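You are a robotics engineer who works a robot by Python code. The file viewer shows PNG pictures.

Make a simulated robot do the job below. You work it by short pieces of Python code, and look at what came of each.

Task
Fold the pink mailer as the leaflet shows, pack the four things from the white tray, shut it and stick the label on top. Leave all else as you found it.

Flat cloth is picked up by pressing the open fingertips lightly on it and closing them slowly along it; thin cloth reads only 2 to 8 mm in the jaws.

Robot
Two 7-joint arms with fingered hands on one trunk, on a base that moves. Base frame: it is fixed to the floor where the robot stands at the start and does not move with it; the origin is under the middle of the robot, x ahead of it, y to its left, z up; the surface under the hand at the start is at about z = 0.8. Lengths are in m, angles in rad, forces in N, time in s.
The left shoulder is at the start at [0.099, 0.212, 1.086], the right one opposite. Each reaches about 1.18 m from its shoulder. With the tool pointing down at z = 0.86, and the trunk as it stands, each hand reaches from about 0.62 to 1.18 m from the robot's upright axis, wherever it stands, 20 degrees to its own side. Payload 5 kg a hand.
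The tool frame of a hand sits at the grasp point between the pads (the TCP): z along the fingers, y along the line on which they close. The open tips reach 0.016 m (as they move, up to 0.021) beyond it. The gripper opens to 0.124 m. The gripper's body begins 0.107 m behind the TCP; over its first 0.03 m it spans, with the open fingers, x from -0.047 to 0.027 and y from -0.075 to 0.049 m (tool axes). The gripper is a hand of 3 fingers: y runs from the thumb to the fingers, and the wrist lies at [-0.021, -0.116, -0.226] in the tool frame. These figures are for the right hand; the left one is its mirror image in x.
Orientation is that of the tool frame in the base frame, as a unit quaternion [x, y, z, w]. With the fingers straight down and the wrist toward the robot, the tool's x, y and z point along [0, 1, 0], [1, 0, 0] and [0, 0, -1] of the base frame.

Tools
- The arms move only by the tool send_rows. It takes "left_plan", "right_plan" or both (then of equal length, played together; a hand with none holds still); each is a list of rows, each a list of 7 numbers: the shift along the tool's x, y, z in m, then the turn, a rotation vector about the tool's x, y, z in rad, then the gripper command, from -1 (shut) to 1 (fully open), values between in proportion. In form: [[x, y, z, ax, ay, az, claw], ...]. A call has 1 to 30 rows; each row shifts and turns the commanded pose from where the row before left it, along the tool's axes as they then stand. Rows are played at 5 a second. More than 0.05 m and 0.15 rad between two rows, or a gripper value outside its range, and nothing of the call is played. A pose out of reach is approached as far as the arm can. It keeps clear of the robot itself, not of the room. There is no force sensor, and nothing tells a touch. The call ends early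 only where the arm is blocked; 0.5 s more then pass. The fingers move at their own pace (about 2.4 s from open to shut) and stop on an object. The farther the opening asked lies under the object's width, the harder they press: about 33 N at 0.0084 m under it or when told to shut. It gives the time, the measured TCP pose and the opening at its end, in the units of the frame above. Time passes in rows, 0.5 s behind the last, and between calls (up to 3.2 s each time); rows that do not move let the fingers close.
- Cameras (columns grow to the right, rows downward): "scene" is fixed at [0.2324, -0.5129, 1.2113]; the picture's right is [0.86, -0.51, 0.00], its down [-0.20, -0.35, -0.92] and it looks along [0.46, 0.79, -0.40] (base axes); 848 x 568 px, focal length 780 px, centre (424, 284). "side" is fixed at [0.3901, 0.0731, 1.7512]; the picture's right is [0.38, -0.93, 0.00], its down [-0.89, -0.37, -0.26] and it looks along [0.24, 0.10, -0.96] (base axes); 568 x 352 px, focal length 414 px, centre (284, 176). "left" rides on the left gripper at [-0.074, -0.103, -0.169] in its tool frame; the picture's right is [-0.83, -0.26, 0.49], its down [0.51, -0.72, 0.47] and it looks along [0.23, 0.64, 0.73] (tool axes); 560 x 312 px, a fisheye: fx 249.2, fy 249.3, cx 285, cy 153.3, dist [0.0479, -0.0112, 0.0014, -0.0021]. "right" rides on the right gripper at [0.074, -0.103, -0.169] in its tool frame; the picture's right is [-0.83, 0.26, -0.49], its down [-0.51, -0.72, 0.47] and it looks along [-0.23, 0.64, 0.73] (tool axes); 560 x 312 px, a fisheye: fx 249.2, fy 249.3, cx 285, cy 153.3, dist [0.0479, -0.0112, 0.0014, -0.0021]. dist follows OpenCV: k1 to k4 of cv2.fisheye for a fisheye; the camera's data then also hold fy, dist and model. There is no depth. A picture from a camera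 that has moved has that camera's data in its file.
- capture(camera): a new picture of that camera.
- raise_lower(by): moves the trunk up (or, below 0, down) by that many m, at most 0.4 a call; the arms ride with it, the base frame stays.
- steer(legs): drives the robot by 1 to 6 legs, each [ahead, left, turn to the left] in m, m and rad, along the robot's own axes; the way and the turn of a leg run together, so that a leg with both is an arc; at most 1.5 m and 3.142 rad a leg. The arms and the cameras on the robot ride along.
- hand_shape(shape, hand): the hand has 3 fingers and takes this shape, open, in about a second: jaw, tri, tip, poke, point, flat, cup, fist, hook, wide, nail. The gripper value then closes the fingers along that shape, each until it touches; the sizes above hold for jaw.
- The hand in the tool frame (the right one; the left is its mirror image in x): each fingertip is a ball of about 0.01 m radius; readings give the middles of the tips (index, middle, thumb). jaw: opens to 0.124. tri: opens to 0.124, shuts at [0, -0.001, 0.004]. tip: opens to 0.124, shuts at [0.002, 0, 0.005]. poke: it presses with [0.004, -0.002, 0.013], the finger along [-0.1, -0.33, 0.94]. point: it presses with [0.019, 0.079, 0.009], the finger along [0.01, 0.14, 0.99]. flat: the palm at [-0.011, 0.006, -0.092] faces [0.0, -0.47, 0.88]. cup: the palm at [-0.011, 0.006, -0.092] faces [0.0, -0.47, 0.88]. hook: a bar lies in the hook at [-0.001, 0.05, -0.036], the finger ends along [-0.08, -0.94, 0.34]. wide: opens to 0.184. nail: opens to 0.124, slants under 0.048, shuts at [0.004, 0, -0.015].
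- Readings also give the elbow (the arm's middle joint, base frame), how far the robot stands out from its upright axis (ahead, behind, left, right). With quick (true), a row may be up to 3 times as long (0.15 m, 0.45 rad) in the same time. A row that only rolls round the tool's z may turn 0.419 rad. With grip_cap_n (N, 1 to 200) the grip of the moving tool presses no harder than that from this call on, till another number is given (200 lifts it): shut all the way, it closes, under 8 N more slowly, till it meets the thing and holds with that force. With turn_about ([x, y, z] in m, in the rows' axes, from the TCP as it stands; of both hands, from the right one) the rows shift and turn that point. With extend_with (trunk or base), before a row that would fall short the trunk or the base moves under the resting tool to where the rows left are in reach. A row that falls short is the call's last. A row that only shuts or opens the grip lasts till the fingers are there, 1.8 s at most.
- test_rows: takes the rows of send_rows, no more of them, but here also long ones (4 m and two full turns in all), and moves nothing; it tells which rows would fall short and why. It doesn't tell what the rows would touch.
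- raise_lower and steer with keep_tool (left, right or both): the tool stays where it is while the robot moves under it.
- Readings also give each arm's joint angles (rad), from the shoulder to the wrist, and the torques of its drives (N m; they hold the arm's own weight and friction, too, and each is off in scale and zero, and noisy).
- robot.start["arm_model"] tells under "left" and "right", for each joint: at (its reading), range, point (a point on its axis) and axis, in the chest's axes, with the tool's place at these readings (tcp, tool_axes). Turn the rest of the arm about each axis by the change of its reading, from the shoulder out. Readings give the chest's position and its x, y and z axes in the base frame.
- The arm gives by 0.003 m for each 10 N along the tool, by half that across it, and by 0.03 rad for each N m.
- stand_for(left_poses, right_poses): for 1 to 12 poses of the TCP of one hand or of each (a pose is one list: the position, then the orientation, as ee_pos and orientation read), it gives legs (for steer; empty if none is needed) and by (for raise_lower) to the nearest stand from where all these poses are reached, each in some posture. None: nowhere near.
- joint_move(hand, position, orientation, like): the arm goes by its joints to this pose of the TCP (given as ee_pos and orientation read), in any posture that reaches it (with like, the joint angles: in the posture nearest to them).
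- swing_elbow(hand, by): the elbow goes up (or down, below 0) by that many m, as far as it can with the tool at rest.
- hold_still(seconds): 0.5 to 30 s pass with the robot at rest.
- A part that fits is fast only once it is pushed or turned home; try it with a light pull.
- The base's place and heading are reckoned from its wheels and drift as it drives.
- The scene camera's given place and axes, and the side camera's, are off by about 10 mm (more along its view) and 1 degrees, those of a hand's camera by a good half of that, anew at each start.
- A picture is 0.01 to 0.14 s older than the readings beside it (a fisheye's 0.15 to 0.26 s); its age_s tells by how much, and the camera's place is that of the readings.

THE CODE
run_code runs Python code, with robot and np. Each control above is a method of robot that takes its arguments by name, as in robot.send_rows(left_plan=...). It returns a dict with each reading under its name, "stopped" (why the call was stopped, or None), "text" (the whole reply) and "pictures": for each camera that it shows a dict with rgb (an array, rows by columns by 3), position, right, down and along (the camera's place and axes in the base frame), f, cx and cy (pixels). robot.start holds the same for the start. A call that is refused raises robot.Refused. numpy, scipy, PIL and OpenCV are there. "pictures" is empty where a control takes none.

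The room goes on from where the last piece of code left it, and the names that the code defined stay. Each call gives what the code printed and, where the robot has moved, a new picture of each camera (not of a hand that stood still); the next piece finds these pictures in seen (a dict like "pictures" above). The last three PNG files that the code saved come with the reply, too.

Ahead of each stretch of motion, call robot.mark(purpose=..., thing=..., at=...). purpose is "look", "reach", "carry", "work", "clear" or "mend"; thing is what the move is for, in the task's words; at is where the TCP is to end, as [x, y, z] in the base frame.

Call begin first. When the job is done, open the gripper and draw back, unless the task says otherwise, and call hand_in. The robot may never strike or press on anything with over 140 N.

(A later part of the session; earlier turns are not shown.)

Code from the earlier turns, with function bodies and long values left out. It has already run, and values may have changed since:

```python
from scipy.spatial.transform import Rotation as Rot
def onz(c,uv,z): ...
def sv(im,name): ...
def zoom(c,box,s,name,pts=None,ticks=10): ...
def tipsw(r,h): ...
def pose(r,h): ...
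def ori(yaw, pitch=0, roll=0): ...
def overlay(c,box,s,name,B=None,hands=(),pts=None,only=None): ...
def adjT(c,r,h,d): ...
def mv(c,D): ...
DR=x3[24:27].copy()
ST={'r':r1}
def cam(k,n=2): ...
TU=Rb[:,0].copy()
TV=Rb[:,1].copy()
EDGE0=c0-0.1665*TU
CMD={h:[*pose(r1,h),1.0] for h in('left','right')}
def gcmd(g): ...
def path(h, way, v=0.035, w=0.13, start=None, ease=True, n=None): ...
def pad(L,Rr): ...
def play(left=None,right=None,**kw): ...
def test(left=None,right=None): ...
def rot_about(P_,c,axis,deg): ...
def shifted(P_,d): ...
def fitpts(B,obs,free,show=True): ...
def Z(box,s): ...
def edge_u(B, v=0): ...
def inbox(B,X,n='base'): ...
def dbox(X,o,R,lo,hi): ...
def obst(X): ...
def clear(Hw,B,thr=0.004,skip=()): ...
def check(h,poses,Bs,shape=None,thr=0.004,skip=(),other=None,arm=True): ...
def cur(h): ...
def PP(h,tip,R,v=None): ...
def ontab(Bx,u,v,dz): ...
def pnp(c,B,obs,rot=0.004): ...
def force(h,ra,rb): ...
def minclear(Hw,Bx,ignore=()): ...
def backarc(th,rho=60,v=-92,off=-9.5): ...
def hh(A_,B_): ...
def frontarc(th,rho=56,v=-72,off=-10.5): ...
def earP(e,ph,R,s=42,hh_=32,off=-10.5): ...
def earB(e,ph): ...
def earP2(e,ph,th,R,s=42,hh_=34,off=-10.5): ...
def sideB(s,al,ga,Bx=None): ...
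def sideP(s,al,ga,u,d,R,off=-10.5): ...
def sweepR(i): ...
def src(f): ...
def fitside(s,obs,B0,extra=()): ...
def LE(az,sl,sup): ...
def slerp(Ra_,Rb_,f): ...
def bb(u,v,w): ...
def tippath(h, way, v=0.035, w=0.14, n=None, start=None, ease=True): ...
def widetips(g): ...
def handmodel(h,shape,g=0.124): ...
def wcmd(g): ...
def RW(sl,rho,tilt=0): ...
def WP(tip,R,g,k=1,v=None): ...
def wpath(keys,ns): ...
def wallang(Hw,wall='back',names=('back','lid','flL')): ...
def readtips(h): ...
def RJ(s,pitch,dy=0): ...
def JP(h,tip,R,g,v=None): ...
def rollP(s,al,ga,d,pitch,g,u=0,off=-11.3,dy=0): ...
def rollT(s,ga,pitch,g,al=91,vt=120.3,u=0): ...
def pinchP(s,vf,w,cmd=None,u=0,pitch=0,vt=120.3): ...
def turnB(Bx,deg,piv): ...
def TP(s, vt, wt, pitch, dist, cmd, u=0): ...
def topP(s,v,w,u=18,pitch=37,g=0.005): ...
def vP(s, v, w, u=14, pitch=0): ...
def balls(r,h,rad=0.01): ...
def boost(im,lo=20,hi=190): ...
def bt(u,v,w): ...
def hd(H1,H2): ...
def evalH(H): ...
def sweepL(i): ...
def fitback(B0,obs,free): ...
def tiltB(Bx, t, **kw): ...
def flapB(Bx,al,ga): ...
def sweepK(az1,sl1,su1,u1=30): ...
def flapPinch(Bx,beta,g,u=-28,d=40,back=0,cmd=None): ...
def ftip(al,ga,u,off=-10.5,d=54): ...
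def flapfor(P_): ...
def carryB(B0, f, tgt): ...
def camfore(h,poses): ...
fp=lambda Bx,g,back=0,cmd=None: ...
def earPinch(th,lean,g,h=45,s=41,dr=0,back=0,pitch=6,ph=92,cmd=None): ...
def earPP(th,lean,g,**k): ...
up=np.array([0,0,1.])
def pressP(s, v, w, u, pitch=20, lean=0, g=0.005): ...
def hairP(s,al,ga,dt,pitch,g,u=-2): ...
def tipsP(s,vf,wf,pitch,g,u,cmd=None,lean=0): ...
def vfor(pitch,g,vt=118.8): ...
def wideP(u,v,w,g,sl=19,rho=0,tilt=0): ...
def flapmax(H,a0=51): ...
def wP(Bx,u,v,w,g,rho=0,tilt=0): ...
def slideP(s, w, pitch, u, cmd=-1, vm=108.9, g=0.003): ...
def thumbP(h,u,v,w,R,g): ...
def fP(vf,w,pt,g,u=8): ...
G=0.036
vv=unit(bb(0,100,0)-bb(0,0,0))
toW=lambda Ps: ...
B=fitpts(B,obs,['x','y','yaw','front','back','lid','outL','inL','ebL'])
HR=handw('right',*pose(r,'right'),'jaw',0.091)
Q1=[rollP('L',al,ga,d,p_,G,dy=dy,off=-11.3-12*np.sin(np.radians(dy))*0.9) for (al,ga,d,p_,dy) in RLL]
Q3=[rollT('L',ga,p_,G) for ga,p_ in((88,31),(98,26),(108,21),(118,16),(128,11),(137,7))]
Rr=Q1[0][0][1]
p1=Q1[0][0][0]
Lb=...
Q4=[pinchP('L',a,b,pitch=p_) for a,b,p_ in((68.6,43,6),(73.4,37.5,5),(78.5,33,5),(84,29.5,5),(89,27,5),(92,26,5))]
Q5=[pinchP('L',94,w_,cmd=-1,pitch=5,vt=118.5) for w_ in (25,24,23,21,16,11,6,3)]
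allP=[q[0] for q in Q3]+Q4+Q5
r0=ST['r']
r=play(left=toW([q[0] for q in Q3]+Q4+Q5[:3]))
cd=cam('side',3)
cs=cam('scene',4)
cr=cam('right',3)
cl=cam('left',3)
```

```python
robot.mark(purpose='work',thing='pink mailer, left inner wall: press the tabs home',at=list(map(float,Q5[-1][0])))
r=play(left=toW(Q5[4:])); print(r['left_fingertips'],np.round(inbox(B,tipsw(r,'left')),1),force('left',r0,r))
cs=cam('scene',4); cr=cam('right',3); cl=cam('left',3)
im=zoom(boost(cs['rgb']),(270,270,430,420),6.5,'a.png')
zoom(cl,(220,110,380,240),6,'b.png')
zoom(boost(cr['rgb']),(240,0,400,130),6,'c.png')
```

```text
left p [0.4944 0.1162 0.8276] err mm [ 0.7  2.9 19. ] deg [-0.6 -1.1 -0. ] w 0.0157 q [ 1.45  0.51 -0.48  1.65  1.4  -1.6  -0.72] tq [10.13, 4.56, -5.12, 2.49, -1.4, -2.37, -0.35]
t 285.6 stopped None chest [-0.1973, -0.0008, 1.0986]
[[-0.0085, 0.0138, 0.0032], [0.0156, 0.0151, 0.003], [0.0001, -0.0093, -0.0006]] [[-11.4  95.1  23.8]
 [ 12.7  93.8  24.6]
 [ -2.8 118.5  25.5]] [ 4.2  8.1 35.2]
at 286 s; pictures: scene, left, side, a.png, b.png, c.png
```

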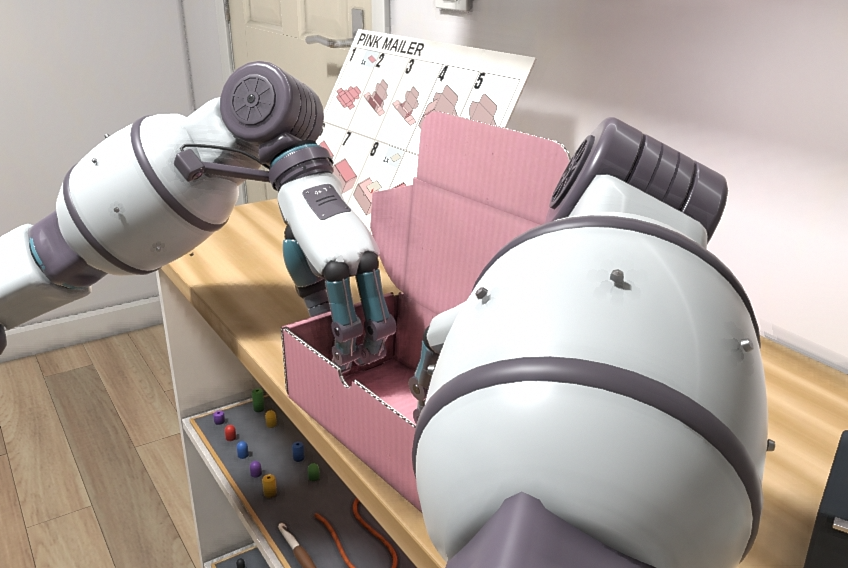

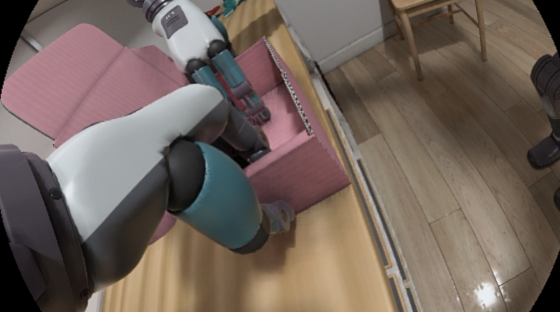

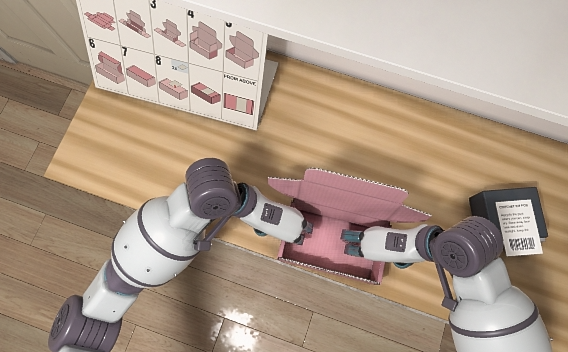

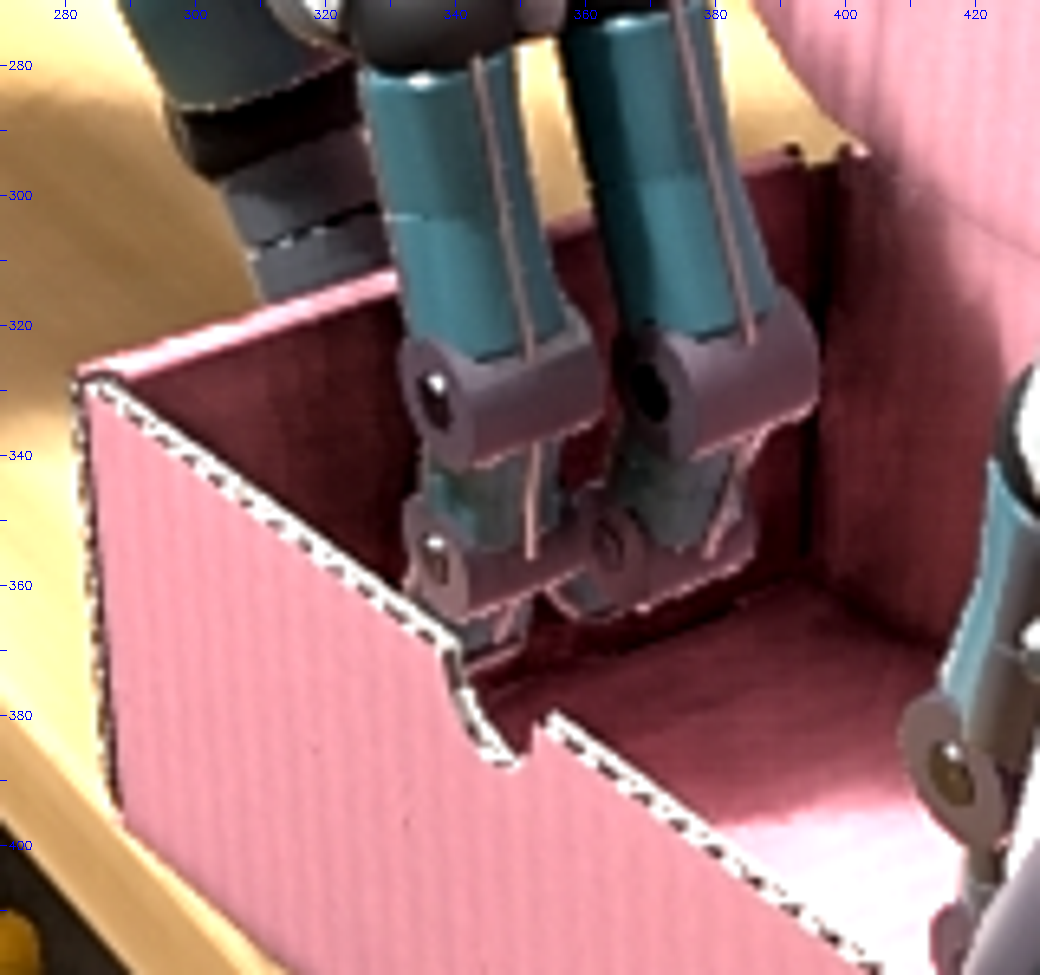

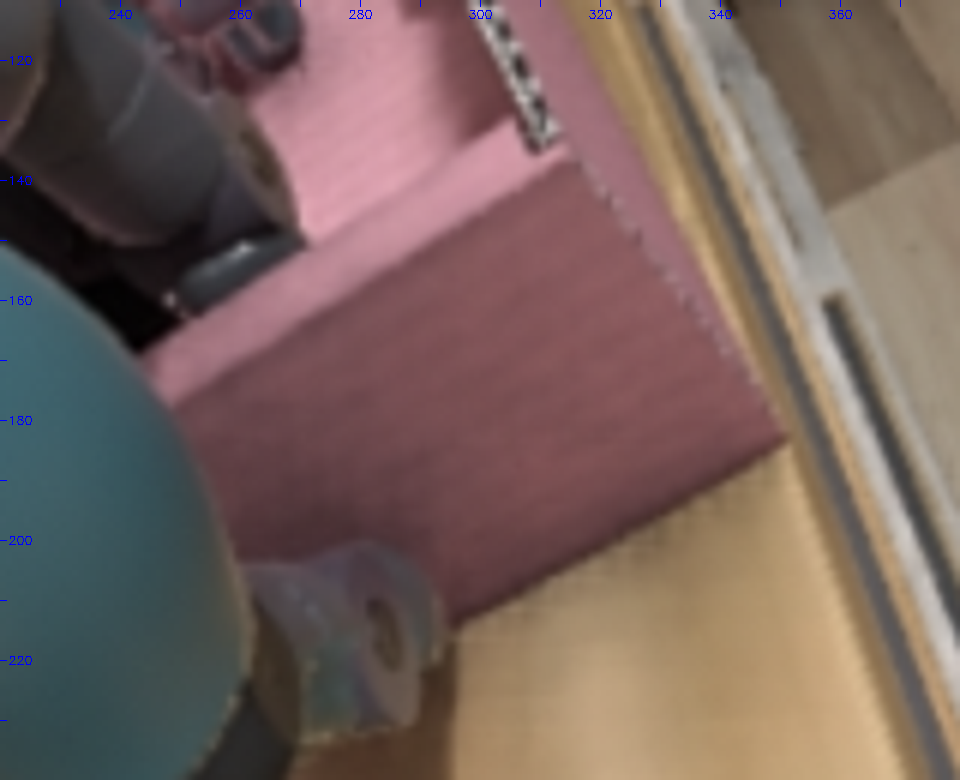

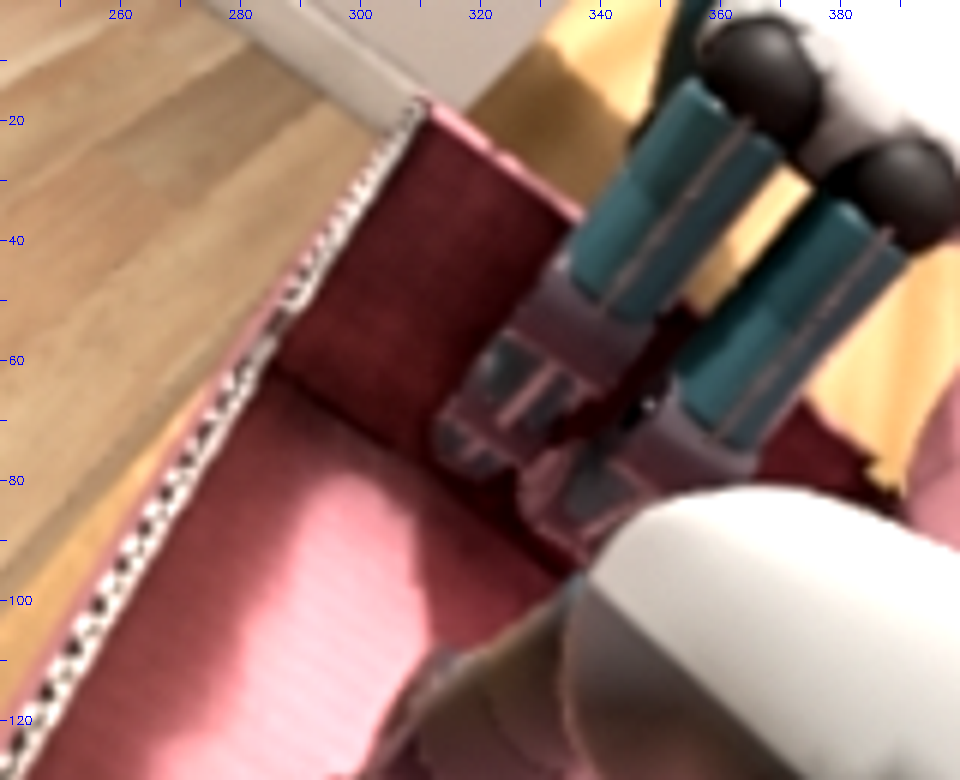

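```python
pL,RL_=pose(r,'left')
U=[(CMD['left'][0]+(pL-up*0.002-CMD['left'][0])*f,CMD['left'][1],-1.0) for f in (0.45,1.0)]
def fL(vf,w,pt,g,u=0): return JP('left',bb(u,vf,w),RJ('L',pt),g)
O=[fL(89,24,5,0.014),fL(80,26,5,0.028),fL(72,32,6,0.042),fL(68,42,7,0.05)]
check('left',O,B,shape='jaw',thr=0.006,other=HR)
robot.mark(purpose='clear',thing='pink mailer, left inner wall: open the pinch to test the latch',at=list(map(float,O[-1][0])))
r=play(left=toW(U+O)); print(r['left_fingertips'],np.round(inbox(B,tipsw(r,'left')),1))
cs=cam('scene',1); cs=cam('scene',3); cr=cam('right',3); cl=cam('left',3)
im=zoom(boost(cs['rgb']),(270,270,430,420),6.5,'a.png')
zoom(boost(cr['rgb']),(240,0,400,130),6,'c.png')
```

```text
left 4 {'index/inL': (1.0, 0), 'middle/inL': (2.0, 0), 'thumb/efL': (2.6, 0), 'thumb/outL': (3.4, 0)}
   q range [ 1.47  0.52 -0.52  1.64  1.41 -1.61 -0.7 ] [ 1.49  0.54 -0.5   1.65  1.46 -1.57 -0.69]
left p [0.4964 0.1112 0.8424] err mm [ 2.2  1.  -2. ] deg [ 0.2  0.  -0.1] w 0.0357 q [ 1.47  0.5  -0.47  1.65  1.42 -1.62 -0.7 ] tq [37.32, 6.57, 15.51, 9.1, 0.74, 1.06, 0.02]
t 287.3 stopped None chest [-0.1938, -0.0001, 1.0976]
[[-0.0088, 0.0269, 0.0036], [0.0144, 0.0277, 0.0043], [-0.0003, -0.0271, 0.0023]] [[-10.5  76.8  40.2]
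 [ 12.7  75.9  39.6]
 [ -1.9 130.6  35.1]]
at 288 s; pictures: scene, left, side, a.png, c.png
```

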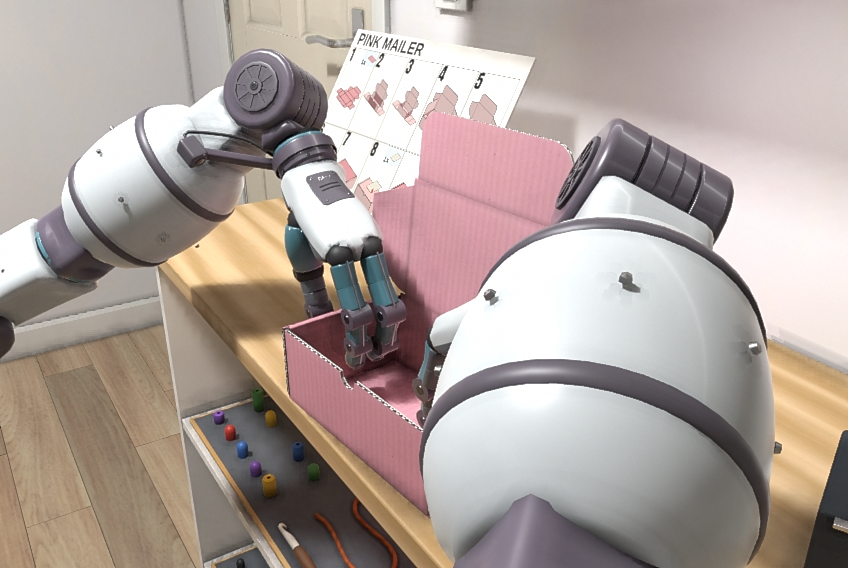

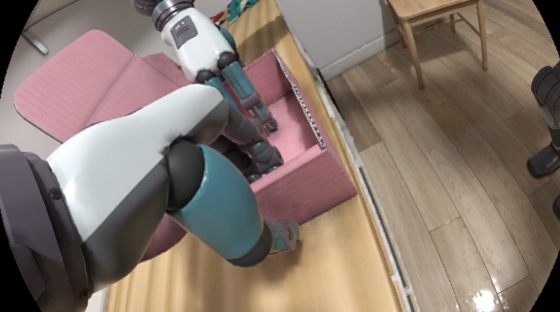

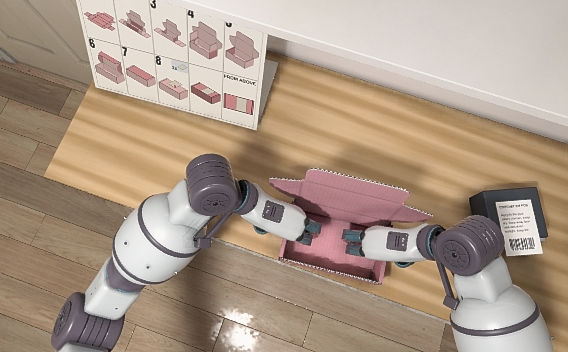

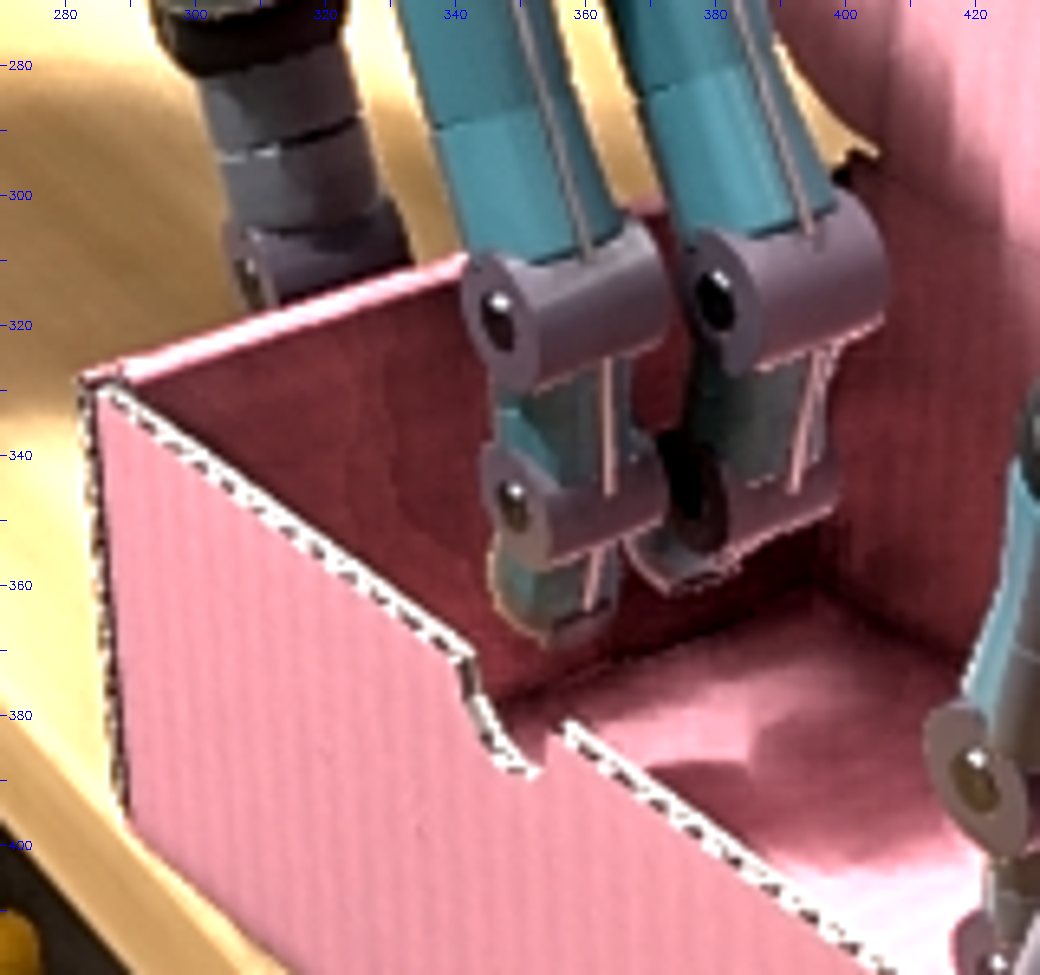

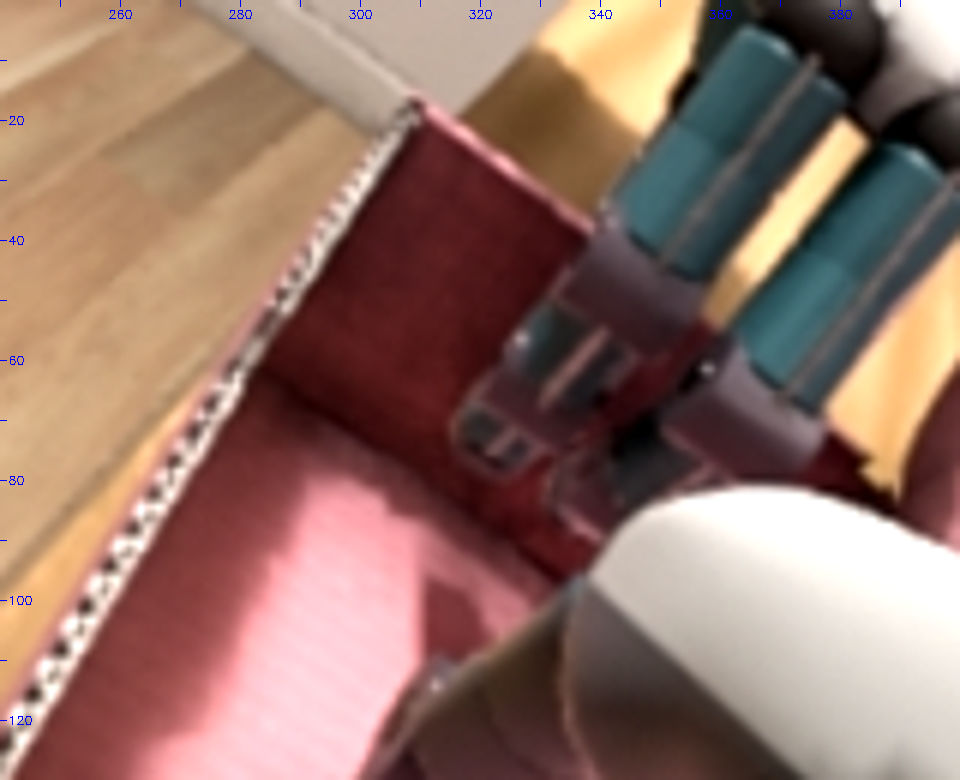

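```python
sp=robot.start['pictures']
ims=[zoom(sp[k],(0,0,560,312),2,None,ticks=20) for k in ('right','left')]
sv(np.vstack(ims),'a.png')
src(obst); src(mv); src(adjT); print(DR, EDGE0, TU, TV)
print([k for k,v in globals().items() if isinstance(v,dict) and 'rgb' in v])
```

```text
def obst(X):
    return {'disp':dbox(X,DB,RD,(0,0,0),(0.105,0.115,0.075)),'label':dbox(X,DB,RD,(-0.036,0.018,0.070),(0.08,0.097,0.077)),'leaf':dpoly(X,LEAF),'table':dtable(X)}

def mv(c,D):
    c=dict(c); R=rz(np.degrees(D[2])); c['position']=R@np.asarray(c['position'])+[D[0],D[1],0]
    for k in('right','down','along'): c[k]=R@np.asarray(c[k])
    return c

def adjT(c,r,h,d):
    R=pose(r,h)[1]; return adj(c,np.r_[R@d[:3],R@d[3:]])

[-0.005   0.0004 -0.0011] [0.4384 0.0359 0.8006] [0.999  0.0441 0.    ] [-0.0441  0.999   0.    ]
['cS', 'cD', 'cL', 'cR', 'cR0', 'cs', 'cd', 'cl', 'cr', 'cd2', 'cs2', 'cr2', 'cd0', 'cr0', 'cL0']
at 288 s; pictures: a.png
```

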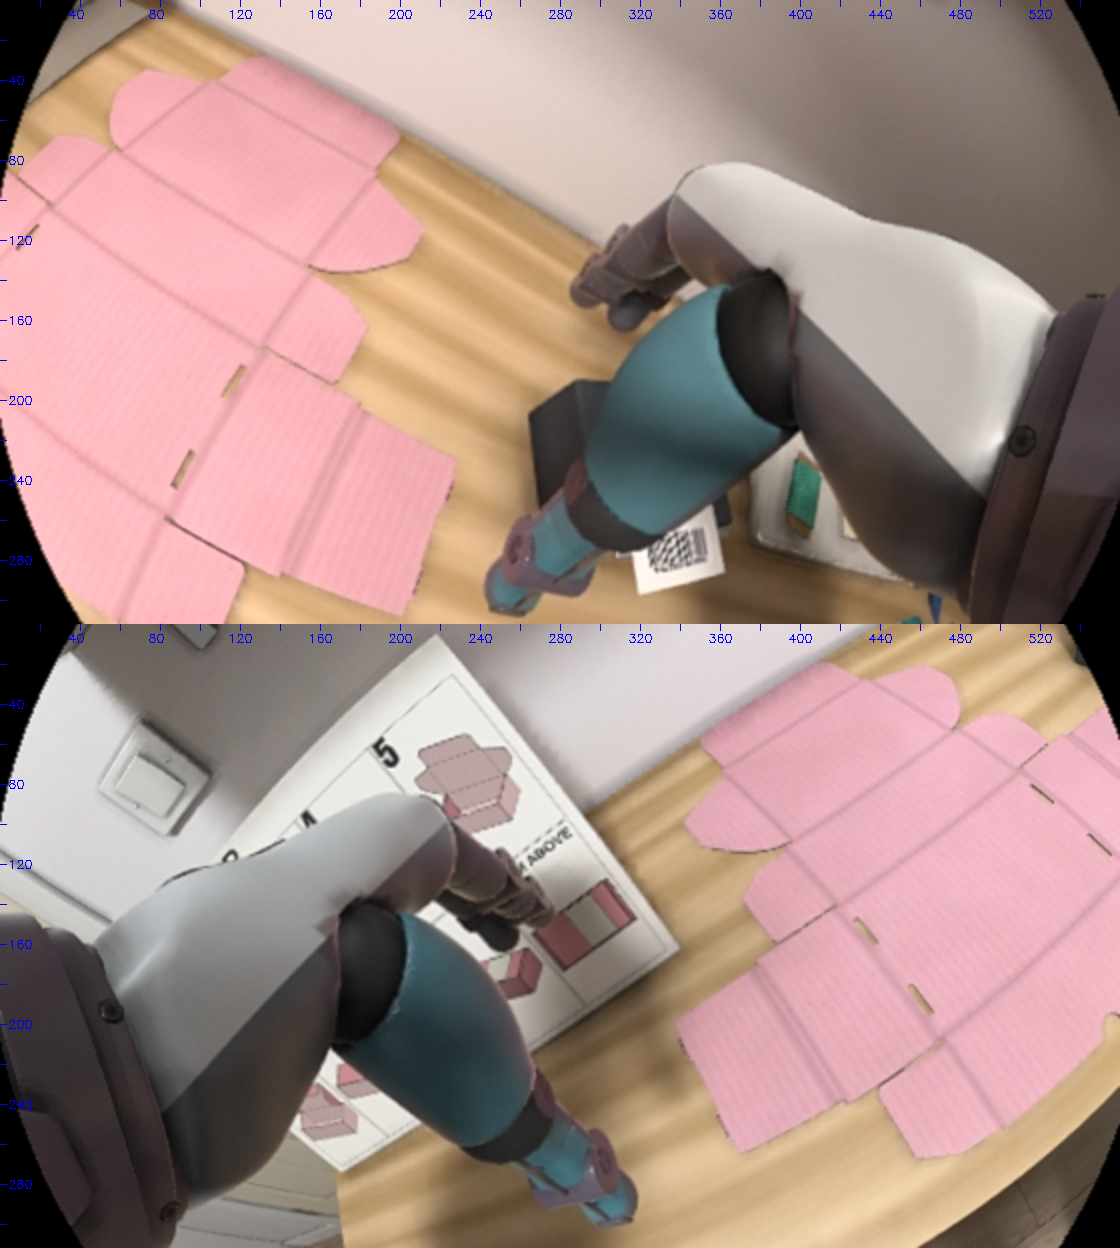

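```python
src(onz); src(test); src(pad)
c0=dict(sp['right']); 
for uv in [(377,265),(381,272),(415,284),(450,291),(402,247),(376,238),(343,146),(424,262)]: print(uv,np.round(onz(c0,uv,0.815),3))
def Pq(p,R): return list(map(float,p))+list(map(float,Rot.from_matrix(R).as_quat()))
for pts in ([(0.76,-0.56),(0.86,-0.56),(0.76,-0.68),(0.86,-0.68)],):
    rp=[Pq([x,y,0.82],ori(yw,0)) for x,y in pts for yw in (-20,)]+[Pq(bb(0,v_,25),ori(B['yaw']+yw,0)) for v_,yw in ((-50,60),(50,60),(0,0))]
    print(robot.stand_for(right_poses=rp)['text'])
```

```text
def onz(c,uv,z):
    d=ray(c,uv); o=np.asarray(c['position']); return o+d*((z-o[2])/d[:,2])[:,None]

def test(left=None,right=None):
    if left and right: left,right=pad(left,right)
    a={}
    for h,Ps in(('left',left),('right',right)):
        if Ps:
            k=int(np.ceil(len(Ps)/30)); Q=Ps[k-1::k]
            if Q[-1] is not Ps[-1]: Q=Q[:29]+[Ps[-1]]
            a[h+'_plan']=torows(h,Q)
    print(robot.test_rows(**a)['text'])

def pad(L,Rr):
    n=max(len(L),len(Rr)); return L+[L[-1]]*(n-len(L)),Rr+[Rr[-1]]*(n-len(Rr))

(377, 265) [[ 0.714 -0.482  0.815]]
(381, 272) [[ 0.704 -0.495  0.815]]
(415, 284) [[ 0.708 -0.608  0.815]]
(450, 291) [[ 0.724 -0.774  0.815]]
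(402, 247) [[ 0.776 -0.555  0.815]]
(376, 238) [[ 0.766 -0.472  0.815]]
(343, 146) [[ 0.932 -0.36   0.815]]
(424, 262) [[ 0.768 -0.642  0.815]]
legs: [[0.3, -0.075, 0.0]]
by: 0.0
at 288 s; pictures: scene, side
```

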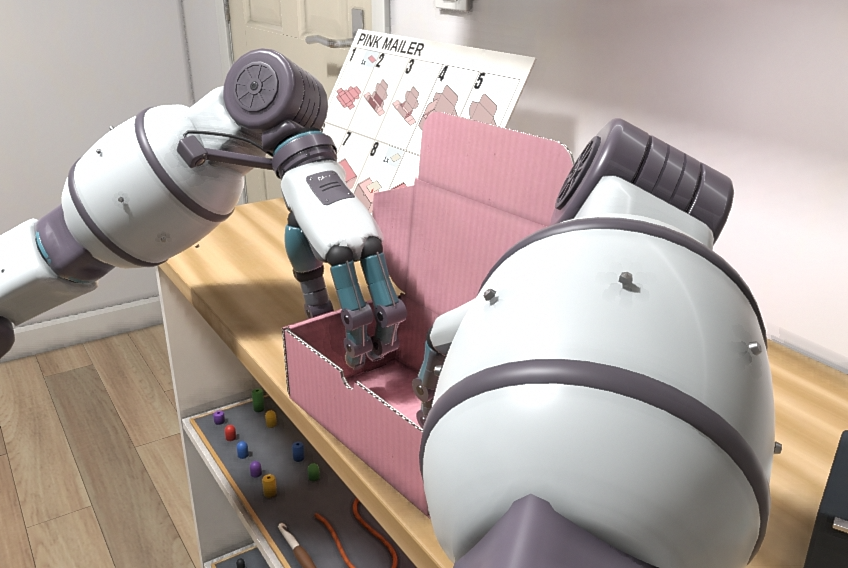

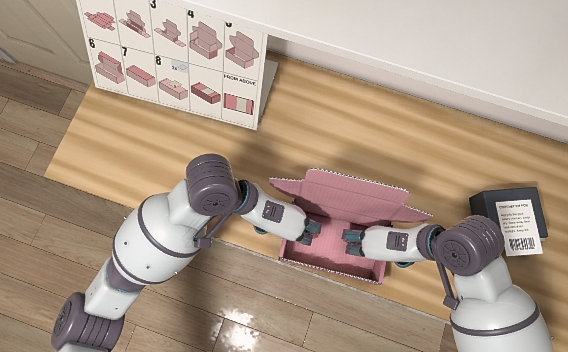

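```python
dS=TU*0.032
Bn=dict(B,x=B['x']+dS[0],y=B['y']+dS[1])
PR=tuple(CMD['right']); PL=tuple(CMD['left'])
Sl=[(PR[0]+dS*f,PR[1],PR[2]) for f in (0.12,0.4,0.72,0.94,1.0)]
SlL=[(PL[0]+dS*f+up*0.012*(i+1),PL[1],wcmd(0.055)) for i,f in enumerate((0.12,0.4,0.72,0.94,1.0))]
Bo=B; B=Bn
VIEW=(np.array([0.585,-0.60,1.0]),ori(-42,16),gcmd(0.08))
Rw=path('right',[fP(48,30,-3,0.092,6),fP(62,100,2,0.088,-5),(bb(-25,-190,165),ori(78,10),gcmd(0.08)),(np.array([0.55,-0.40,1.0]),ori(25,14),gcmd(0.08)),VIEW],start=Sl[-1],v=0.04,w=0.14)
PARK=(np.array([0.44,0.27,1.03]),ori(-25,12),wcmd(0.06))
Lw=path('left',[(bb(-15,125,130),RJ('L',10),wcmd(0.06)),(bb(-45,190,185),ori(-60,12),wcmd(0.06)),PARK],start=SlL[-1],v=0.03,w=0.11)
print(len(Rw),len(Lw))
check('right',Rw,B,thr=0.012); check('left',[(p,R,gcmd(0.06)) for p,R,_ in SlL[2:]+Lw],B,shape='jaw',thr=0.012)
print(camfore('right',Rw),camfore('left',Lw))
test(right=Sl+Rw)
```

```text
21 12
right 21 {}
   q range [ 1.81  0.53 -1.04  1.31  0.62 -1.54 -1.  ] [ 1.91  1.22 -0.84  1.75  1.84 -1.06  1.02]
left 15 {}
   q range [ 1.53  0.49 -0.52  1.55  1.19 -1.64 -0.69] [ 1.62  0.96 -0.37  2.1   1.56 -1.45  0.35]
[61, 60, 60, 70, 78, 87, 94, 100, 105, 109, 111, 112, 112, 112, 112, 112, 112, 112, 112, 112, 112] [70, 73, 82, 89, 96, 101, 105, 108, 110, 111, 112, 112]
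every row is in reach
right fingertips at the last pose, as now bent (base frame): [[0.631, -0.63, 1.01], [0.615, -0.647, 1.01], [0.545, -0.564, 0.981]]
at 288 s; pictures: scene, side
```

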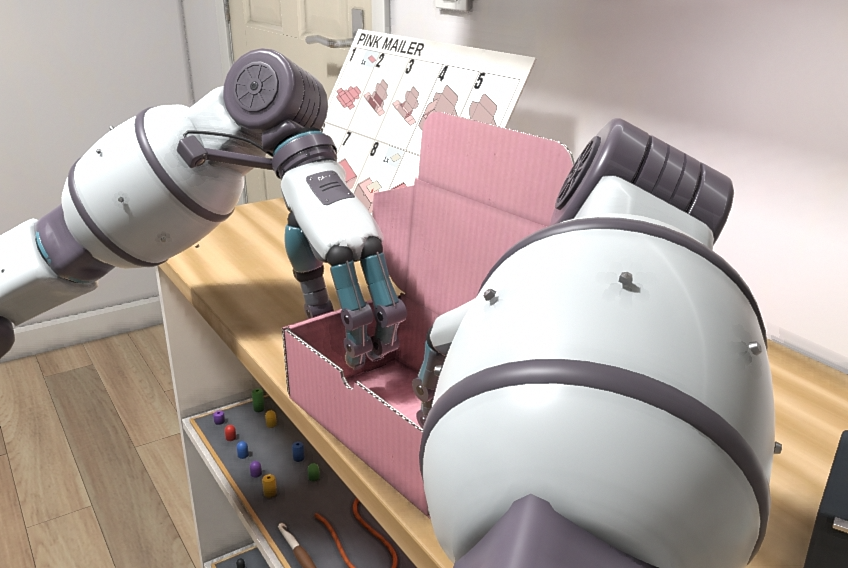

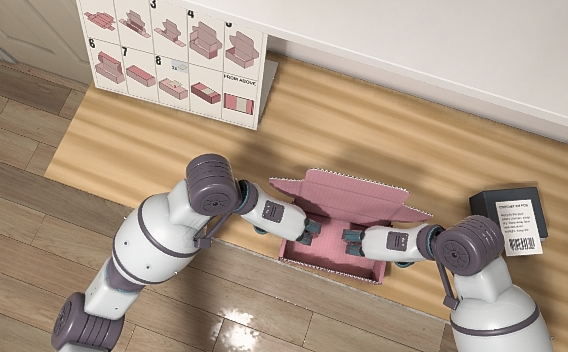

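```python
PARK=(np.array([0.50,0.29,1.0]),ori(-35,12),wcmd(0.06))
Lw=path('left',[(bb(-15,125,130),RJ('L',10),wcmd(0.06)),(bb(-20,200,175),ori(-62,12),wcmd(0.06)),PARK],start=SlL[-1],v=0.03,w=0.11)
check('left',[(p,R,gcmd(0.06)) for p,R,_ in SlL[2:]+Lw],B,shape='jaw',thr=0.012)
robot.mark(purpose='carry',thing='pink mailer: slide it in from the table edge',at=list(map(float,Sl[-1][0])))
r=play(left=SlL,right=Sl)
cs=cam('scene',1); overlay(cs,(260,200,620,540),3,'a.png',B,only=('outL','topL','front','back'))
```

```text
left 13 {}
   q range [ 1.53  0.49 -0.52  1.55  1.28 -1.64 -0.69] [ 1.62  0.9  -0.37  1.88  1.56 -1.41  0.02]
left p [0.5256 0.1127 0.9013] err mm [-0.5  1.1 -3.1] deg [ 0.2  0.  -0.1] w 0.0546 q [ 1.59  0.47 -0.47  1.55  1.44 -1.67 -0.69] tq [40.68, 5.29, 15.18, 9.17, 0.69, 1.1, 0.04]
right p [ 0.5587 -0.0859  0.8217] err mm [-2.3  3.3  8.3] deg [ 1.8 -0.1  0.8] w 0.0927 q [ 1.85  0.52 -1.03  1.31  1.68 -1.52 -1.02] tq [52.69, 4.4, 9.45, 1.66, -1.56, 0.39, -0.13]
t 289.9 stopped None chest [-0.1935, -0.0008, 1.0973]
at 290 s; pictures: scene, right, left, side, a.png
```

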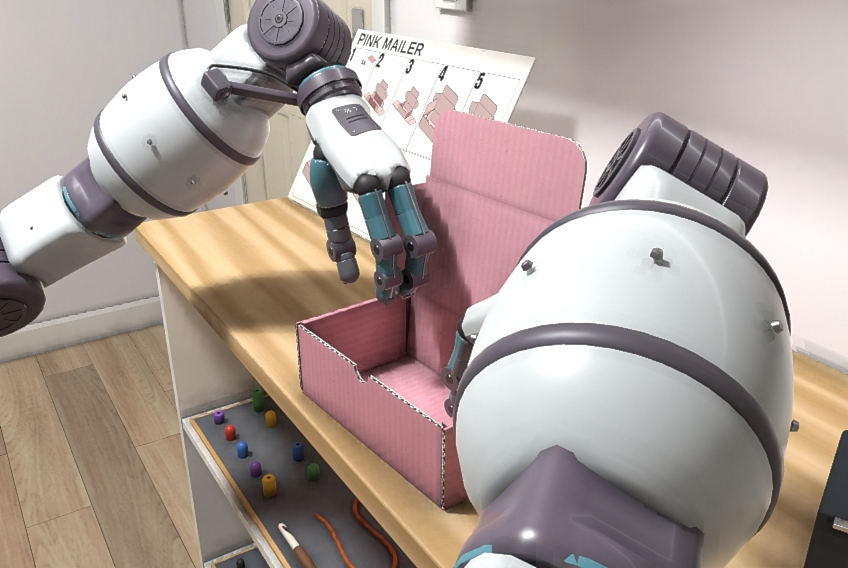

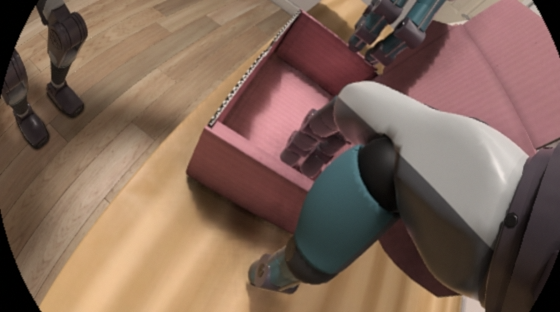

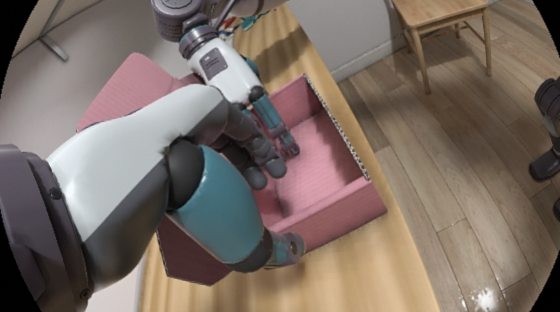

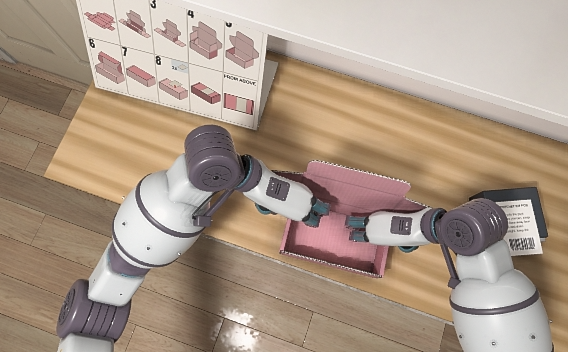

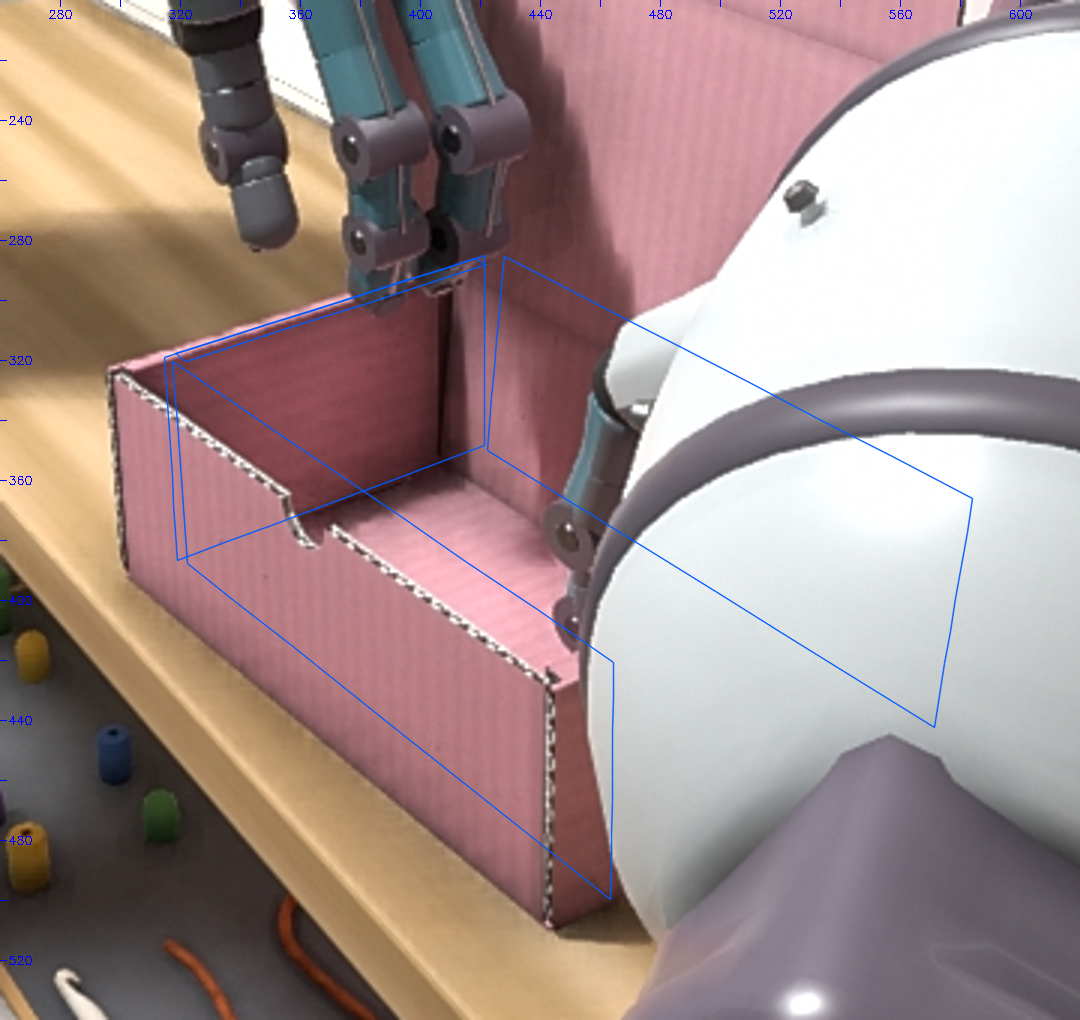

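```python
cd=cam('side',2); za=Z((260,200),3)
obs=[(cs,'front',(-134.5,105),za(119,373)),(cs,'outL',(-63,108.5),za(126,570)),(cs,'outR',(-63,-182),za(549,683)),(cs,'outR',(-63,-108.5),za(548,925)),(cs,'base',(60.5,104),za(441,462)),(cs,'tuck',(253.5,92),(430.5,177))]
B=fitpts(B,obs,['x','y','yaw','back'])
print(np.round(inbox(B,tipsw(r,'right')),1))
Rw=path('right',[fP(48,26,-3,0.092,12),fP(62,100,2,0.088,-8),(bb(-28,-190,165),ori(78,10),gcmd(0.08)),(np.array([0.55,-0.40,1.0]),ori(25,14),gcmd(0.08)),VIEW],v=0.04,w=0.14)
Lw=path('left',[(bb(-15,130,135),RJ('L',10),wcmd(0.06)),(bb(-25,205,175),ori(-62,12),wcmd(0.06)),PARK],v=0.03,w=0.11)
check('right',Rw,B,thr=0.012); check('left',[(p,R,gcmd(0.06)) for p,R,_ in Lw],B,shape='jaw',thr=0.012)
overlay(cs,(260,100,620,540),2.4,'a.png',B,only=('outL','topL','front','back','lid','tuck'))
```

```text
{'x': 0.5267, 'y': 0.0123, 'yaw': 7.5, 'back': 83.7} res [1.2 0.3 0.6 0.6 0.5 1. ]
[[   8.8  -45.7   11.2]
 [  34.   -44.9   11.9]
 [  20.1 -158.8   19.9]]
right 22 {'index/base': (10.4, 0), 'middle/base': (10.2, 0)}
   q range [ 1.8   0.54 -1.03  1.35  0.62 -1.54 -0.97] [ 1.89  1.21 -0.83  1.75  1.83 -1.07  1.02]
left 11 {}
   q range [ 1.51  0.5  -0.47  1.58  1.27 -1.66 -0.67] [ 1.59  0.88 -0.35  1.88  1.55 -1.43  0.02]
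at 290 s; pictures: a.png
```

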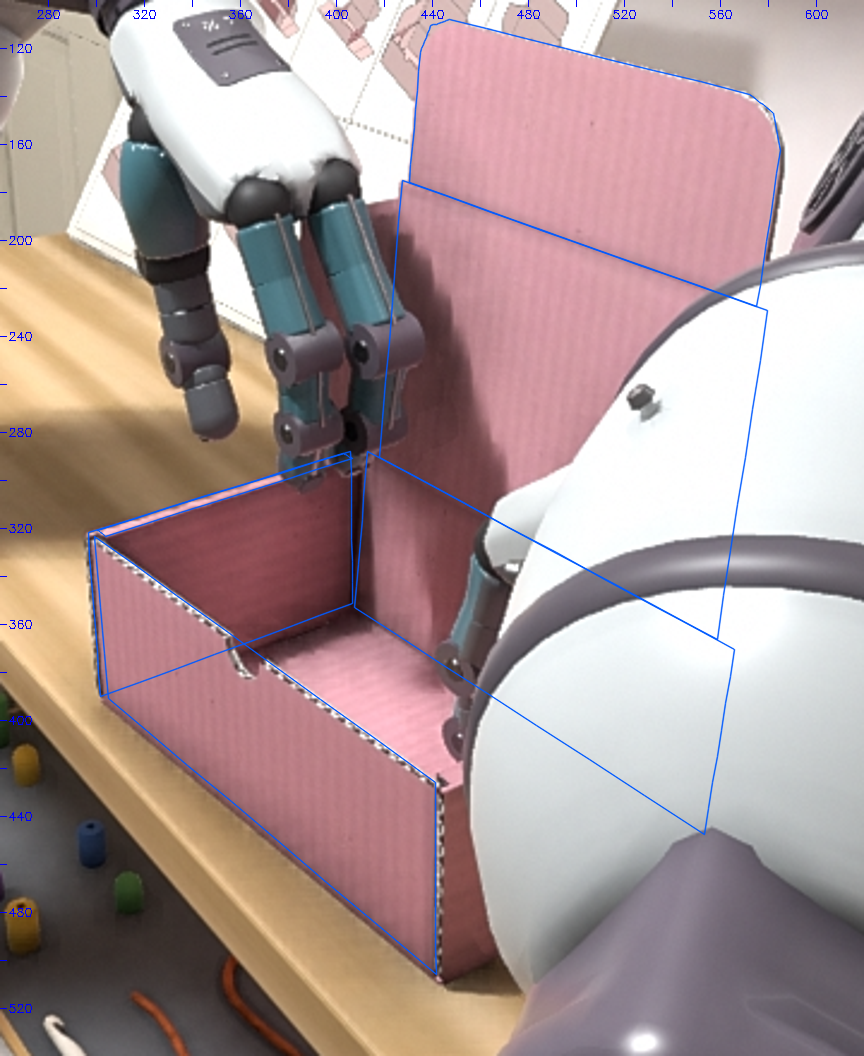

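```python
robot.mark(purpose='reach',thing='things on the white tray',at=list(map(float,VIEW[0])))
r=play(left=Lw,right=Rw)
cT1=cam('right',4); cs=cam('scene',3); cd=cam('side',3)
zoom(cT1,(0,0,400,312),3,'a.png',ticks=20)
overlay(cs,(260,100,620,540),2.4,'b.png',B,only=('outL','topL','front','back','lid','tuck'))
```

```text
left p [0.5013 0.2909 0.9972] err mm [ 1.3  0.9 -2.8] deg [-0.   0.  -0.2] w 0.0597 q [ 1.46  0.76 -0.21  1.88  1.19 -1.56 -0.03] tq [31.63, 16.1, 16.12, 6.72, 0.14, 1.64, 0.05]
right p [ 0.5854 -0.5997  1.0006] err mm [0.4 0.3 0.6] deg [-0.1 -0.1  0.2] w 0.0807 q [ 1.84  1.12 -0.87  1.61  0.61 -1.48  1.01] tq [49.08, 12.53, 18.83, 4.57, -0.99, 0.75, 0.03]
t 295.4 stopped None chest [-0.1926, 0.0002, 1.0976]
at 295 s; pictures: scene, right, left, side, a.png, b.png
```

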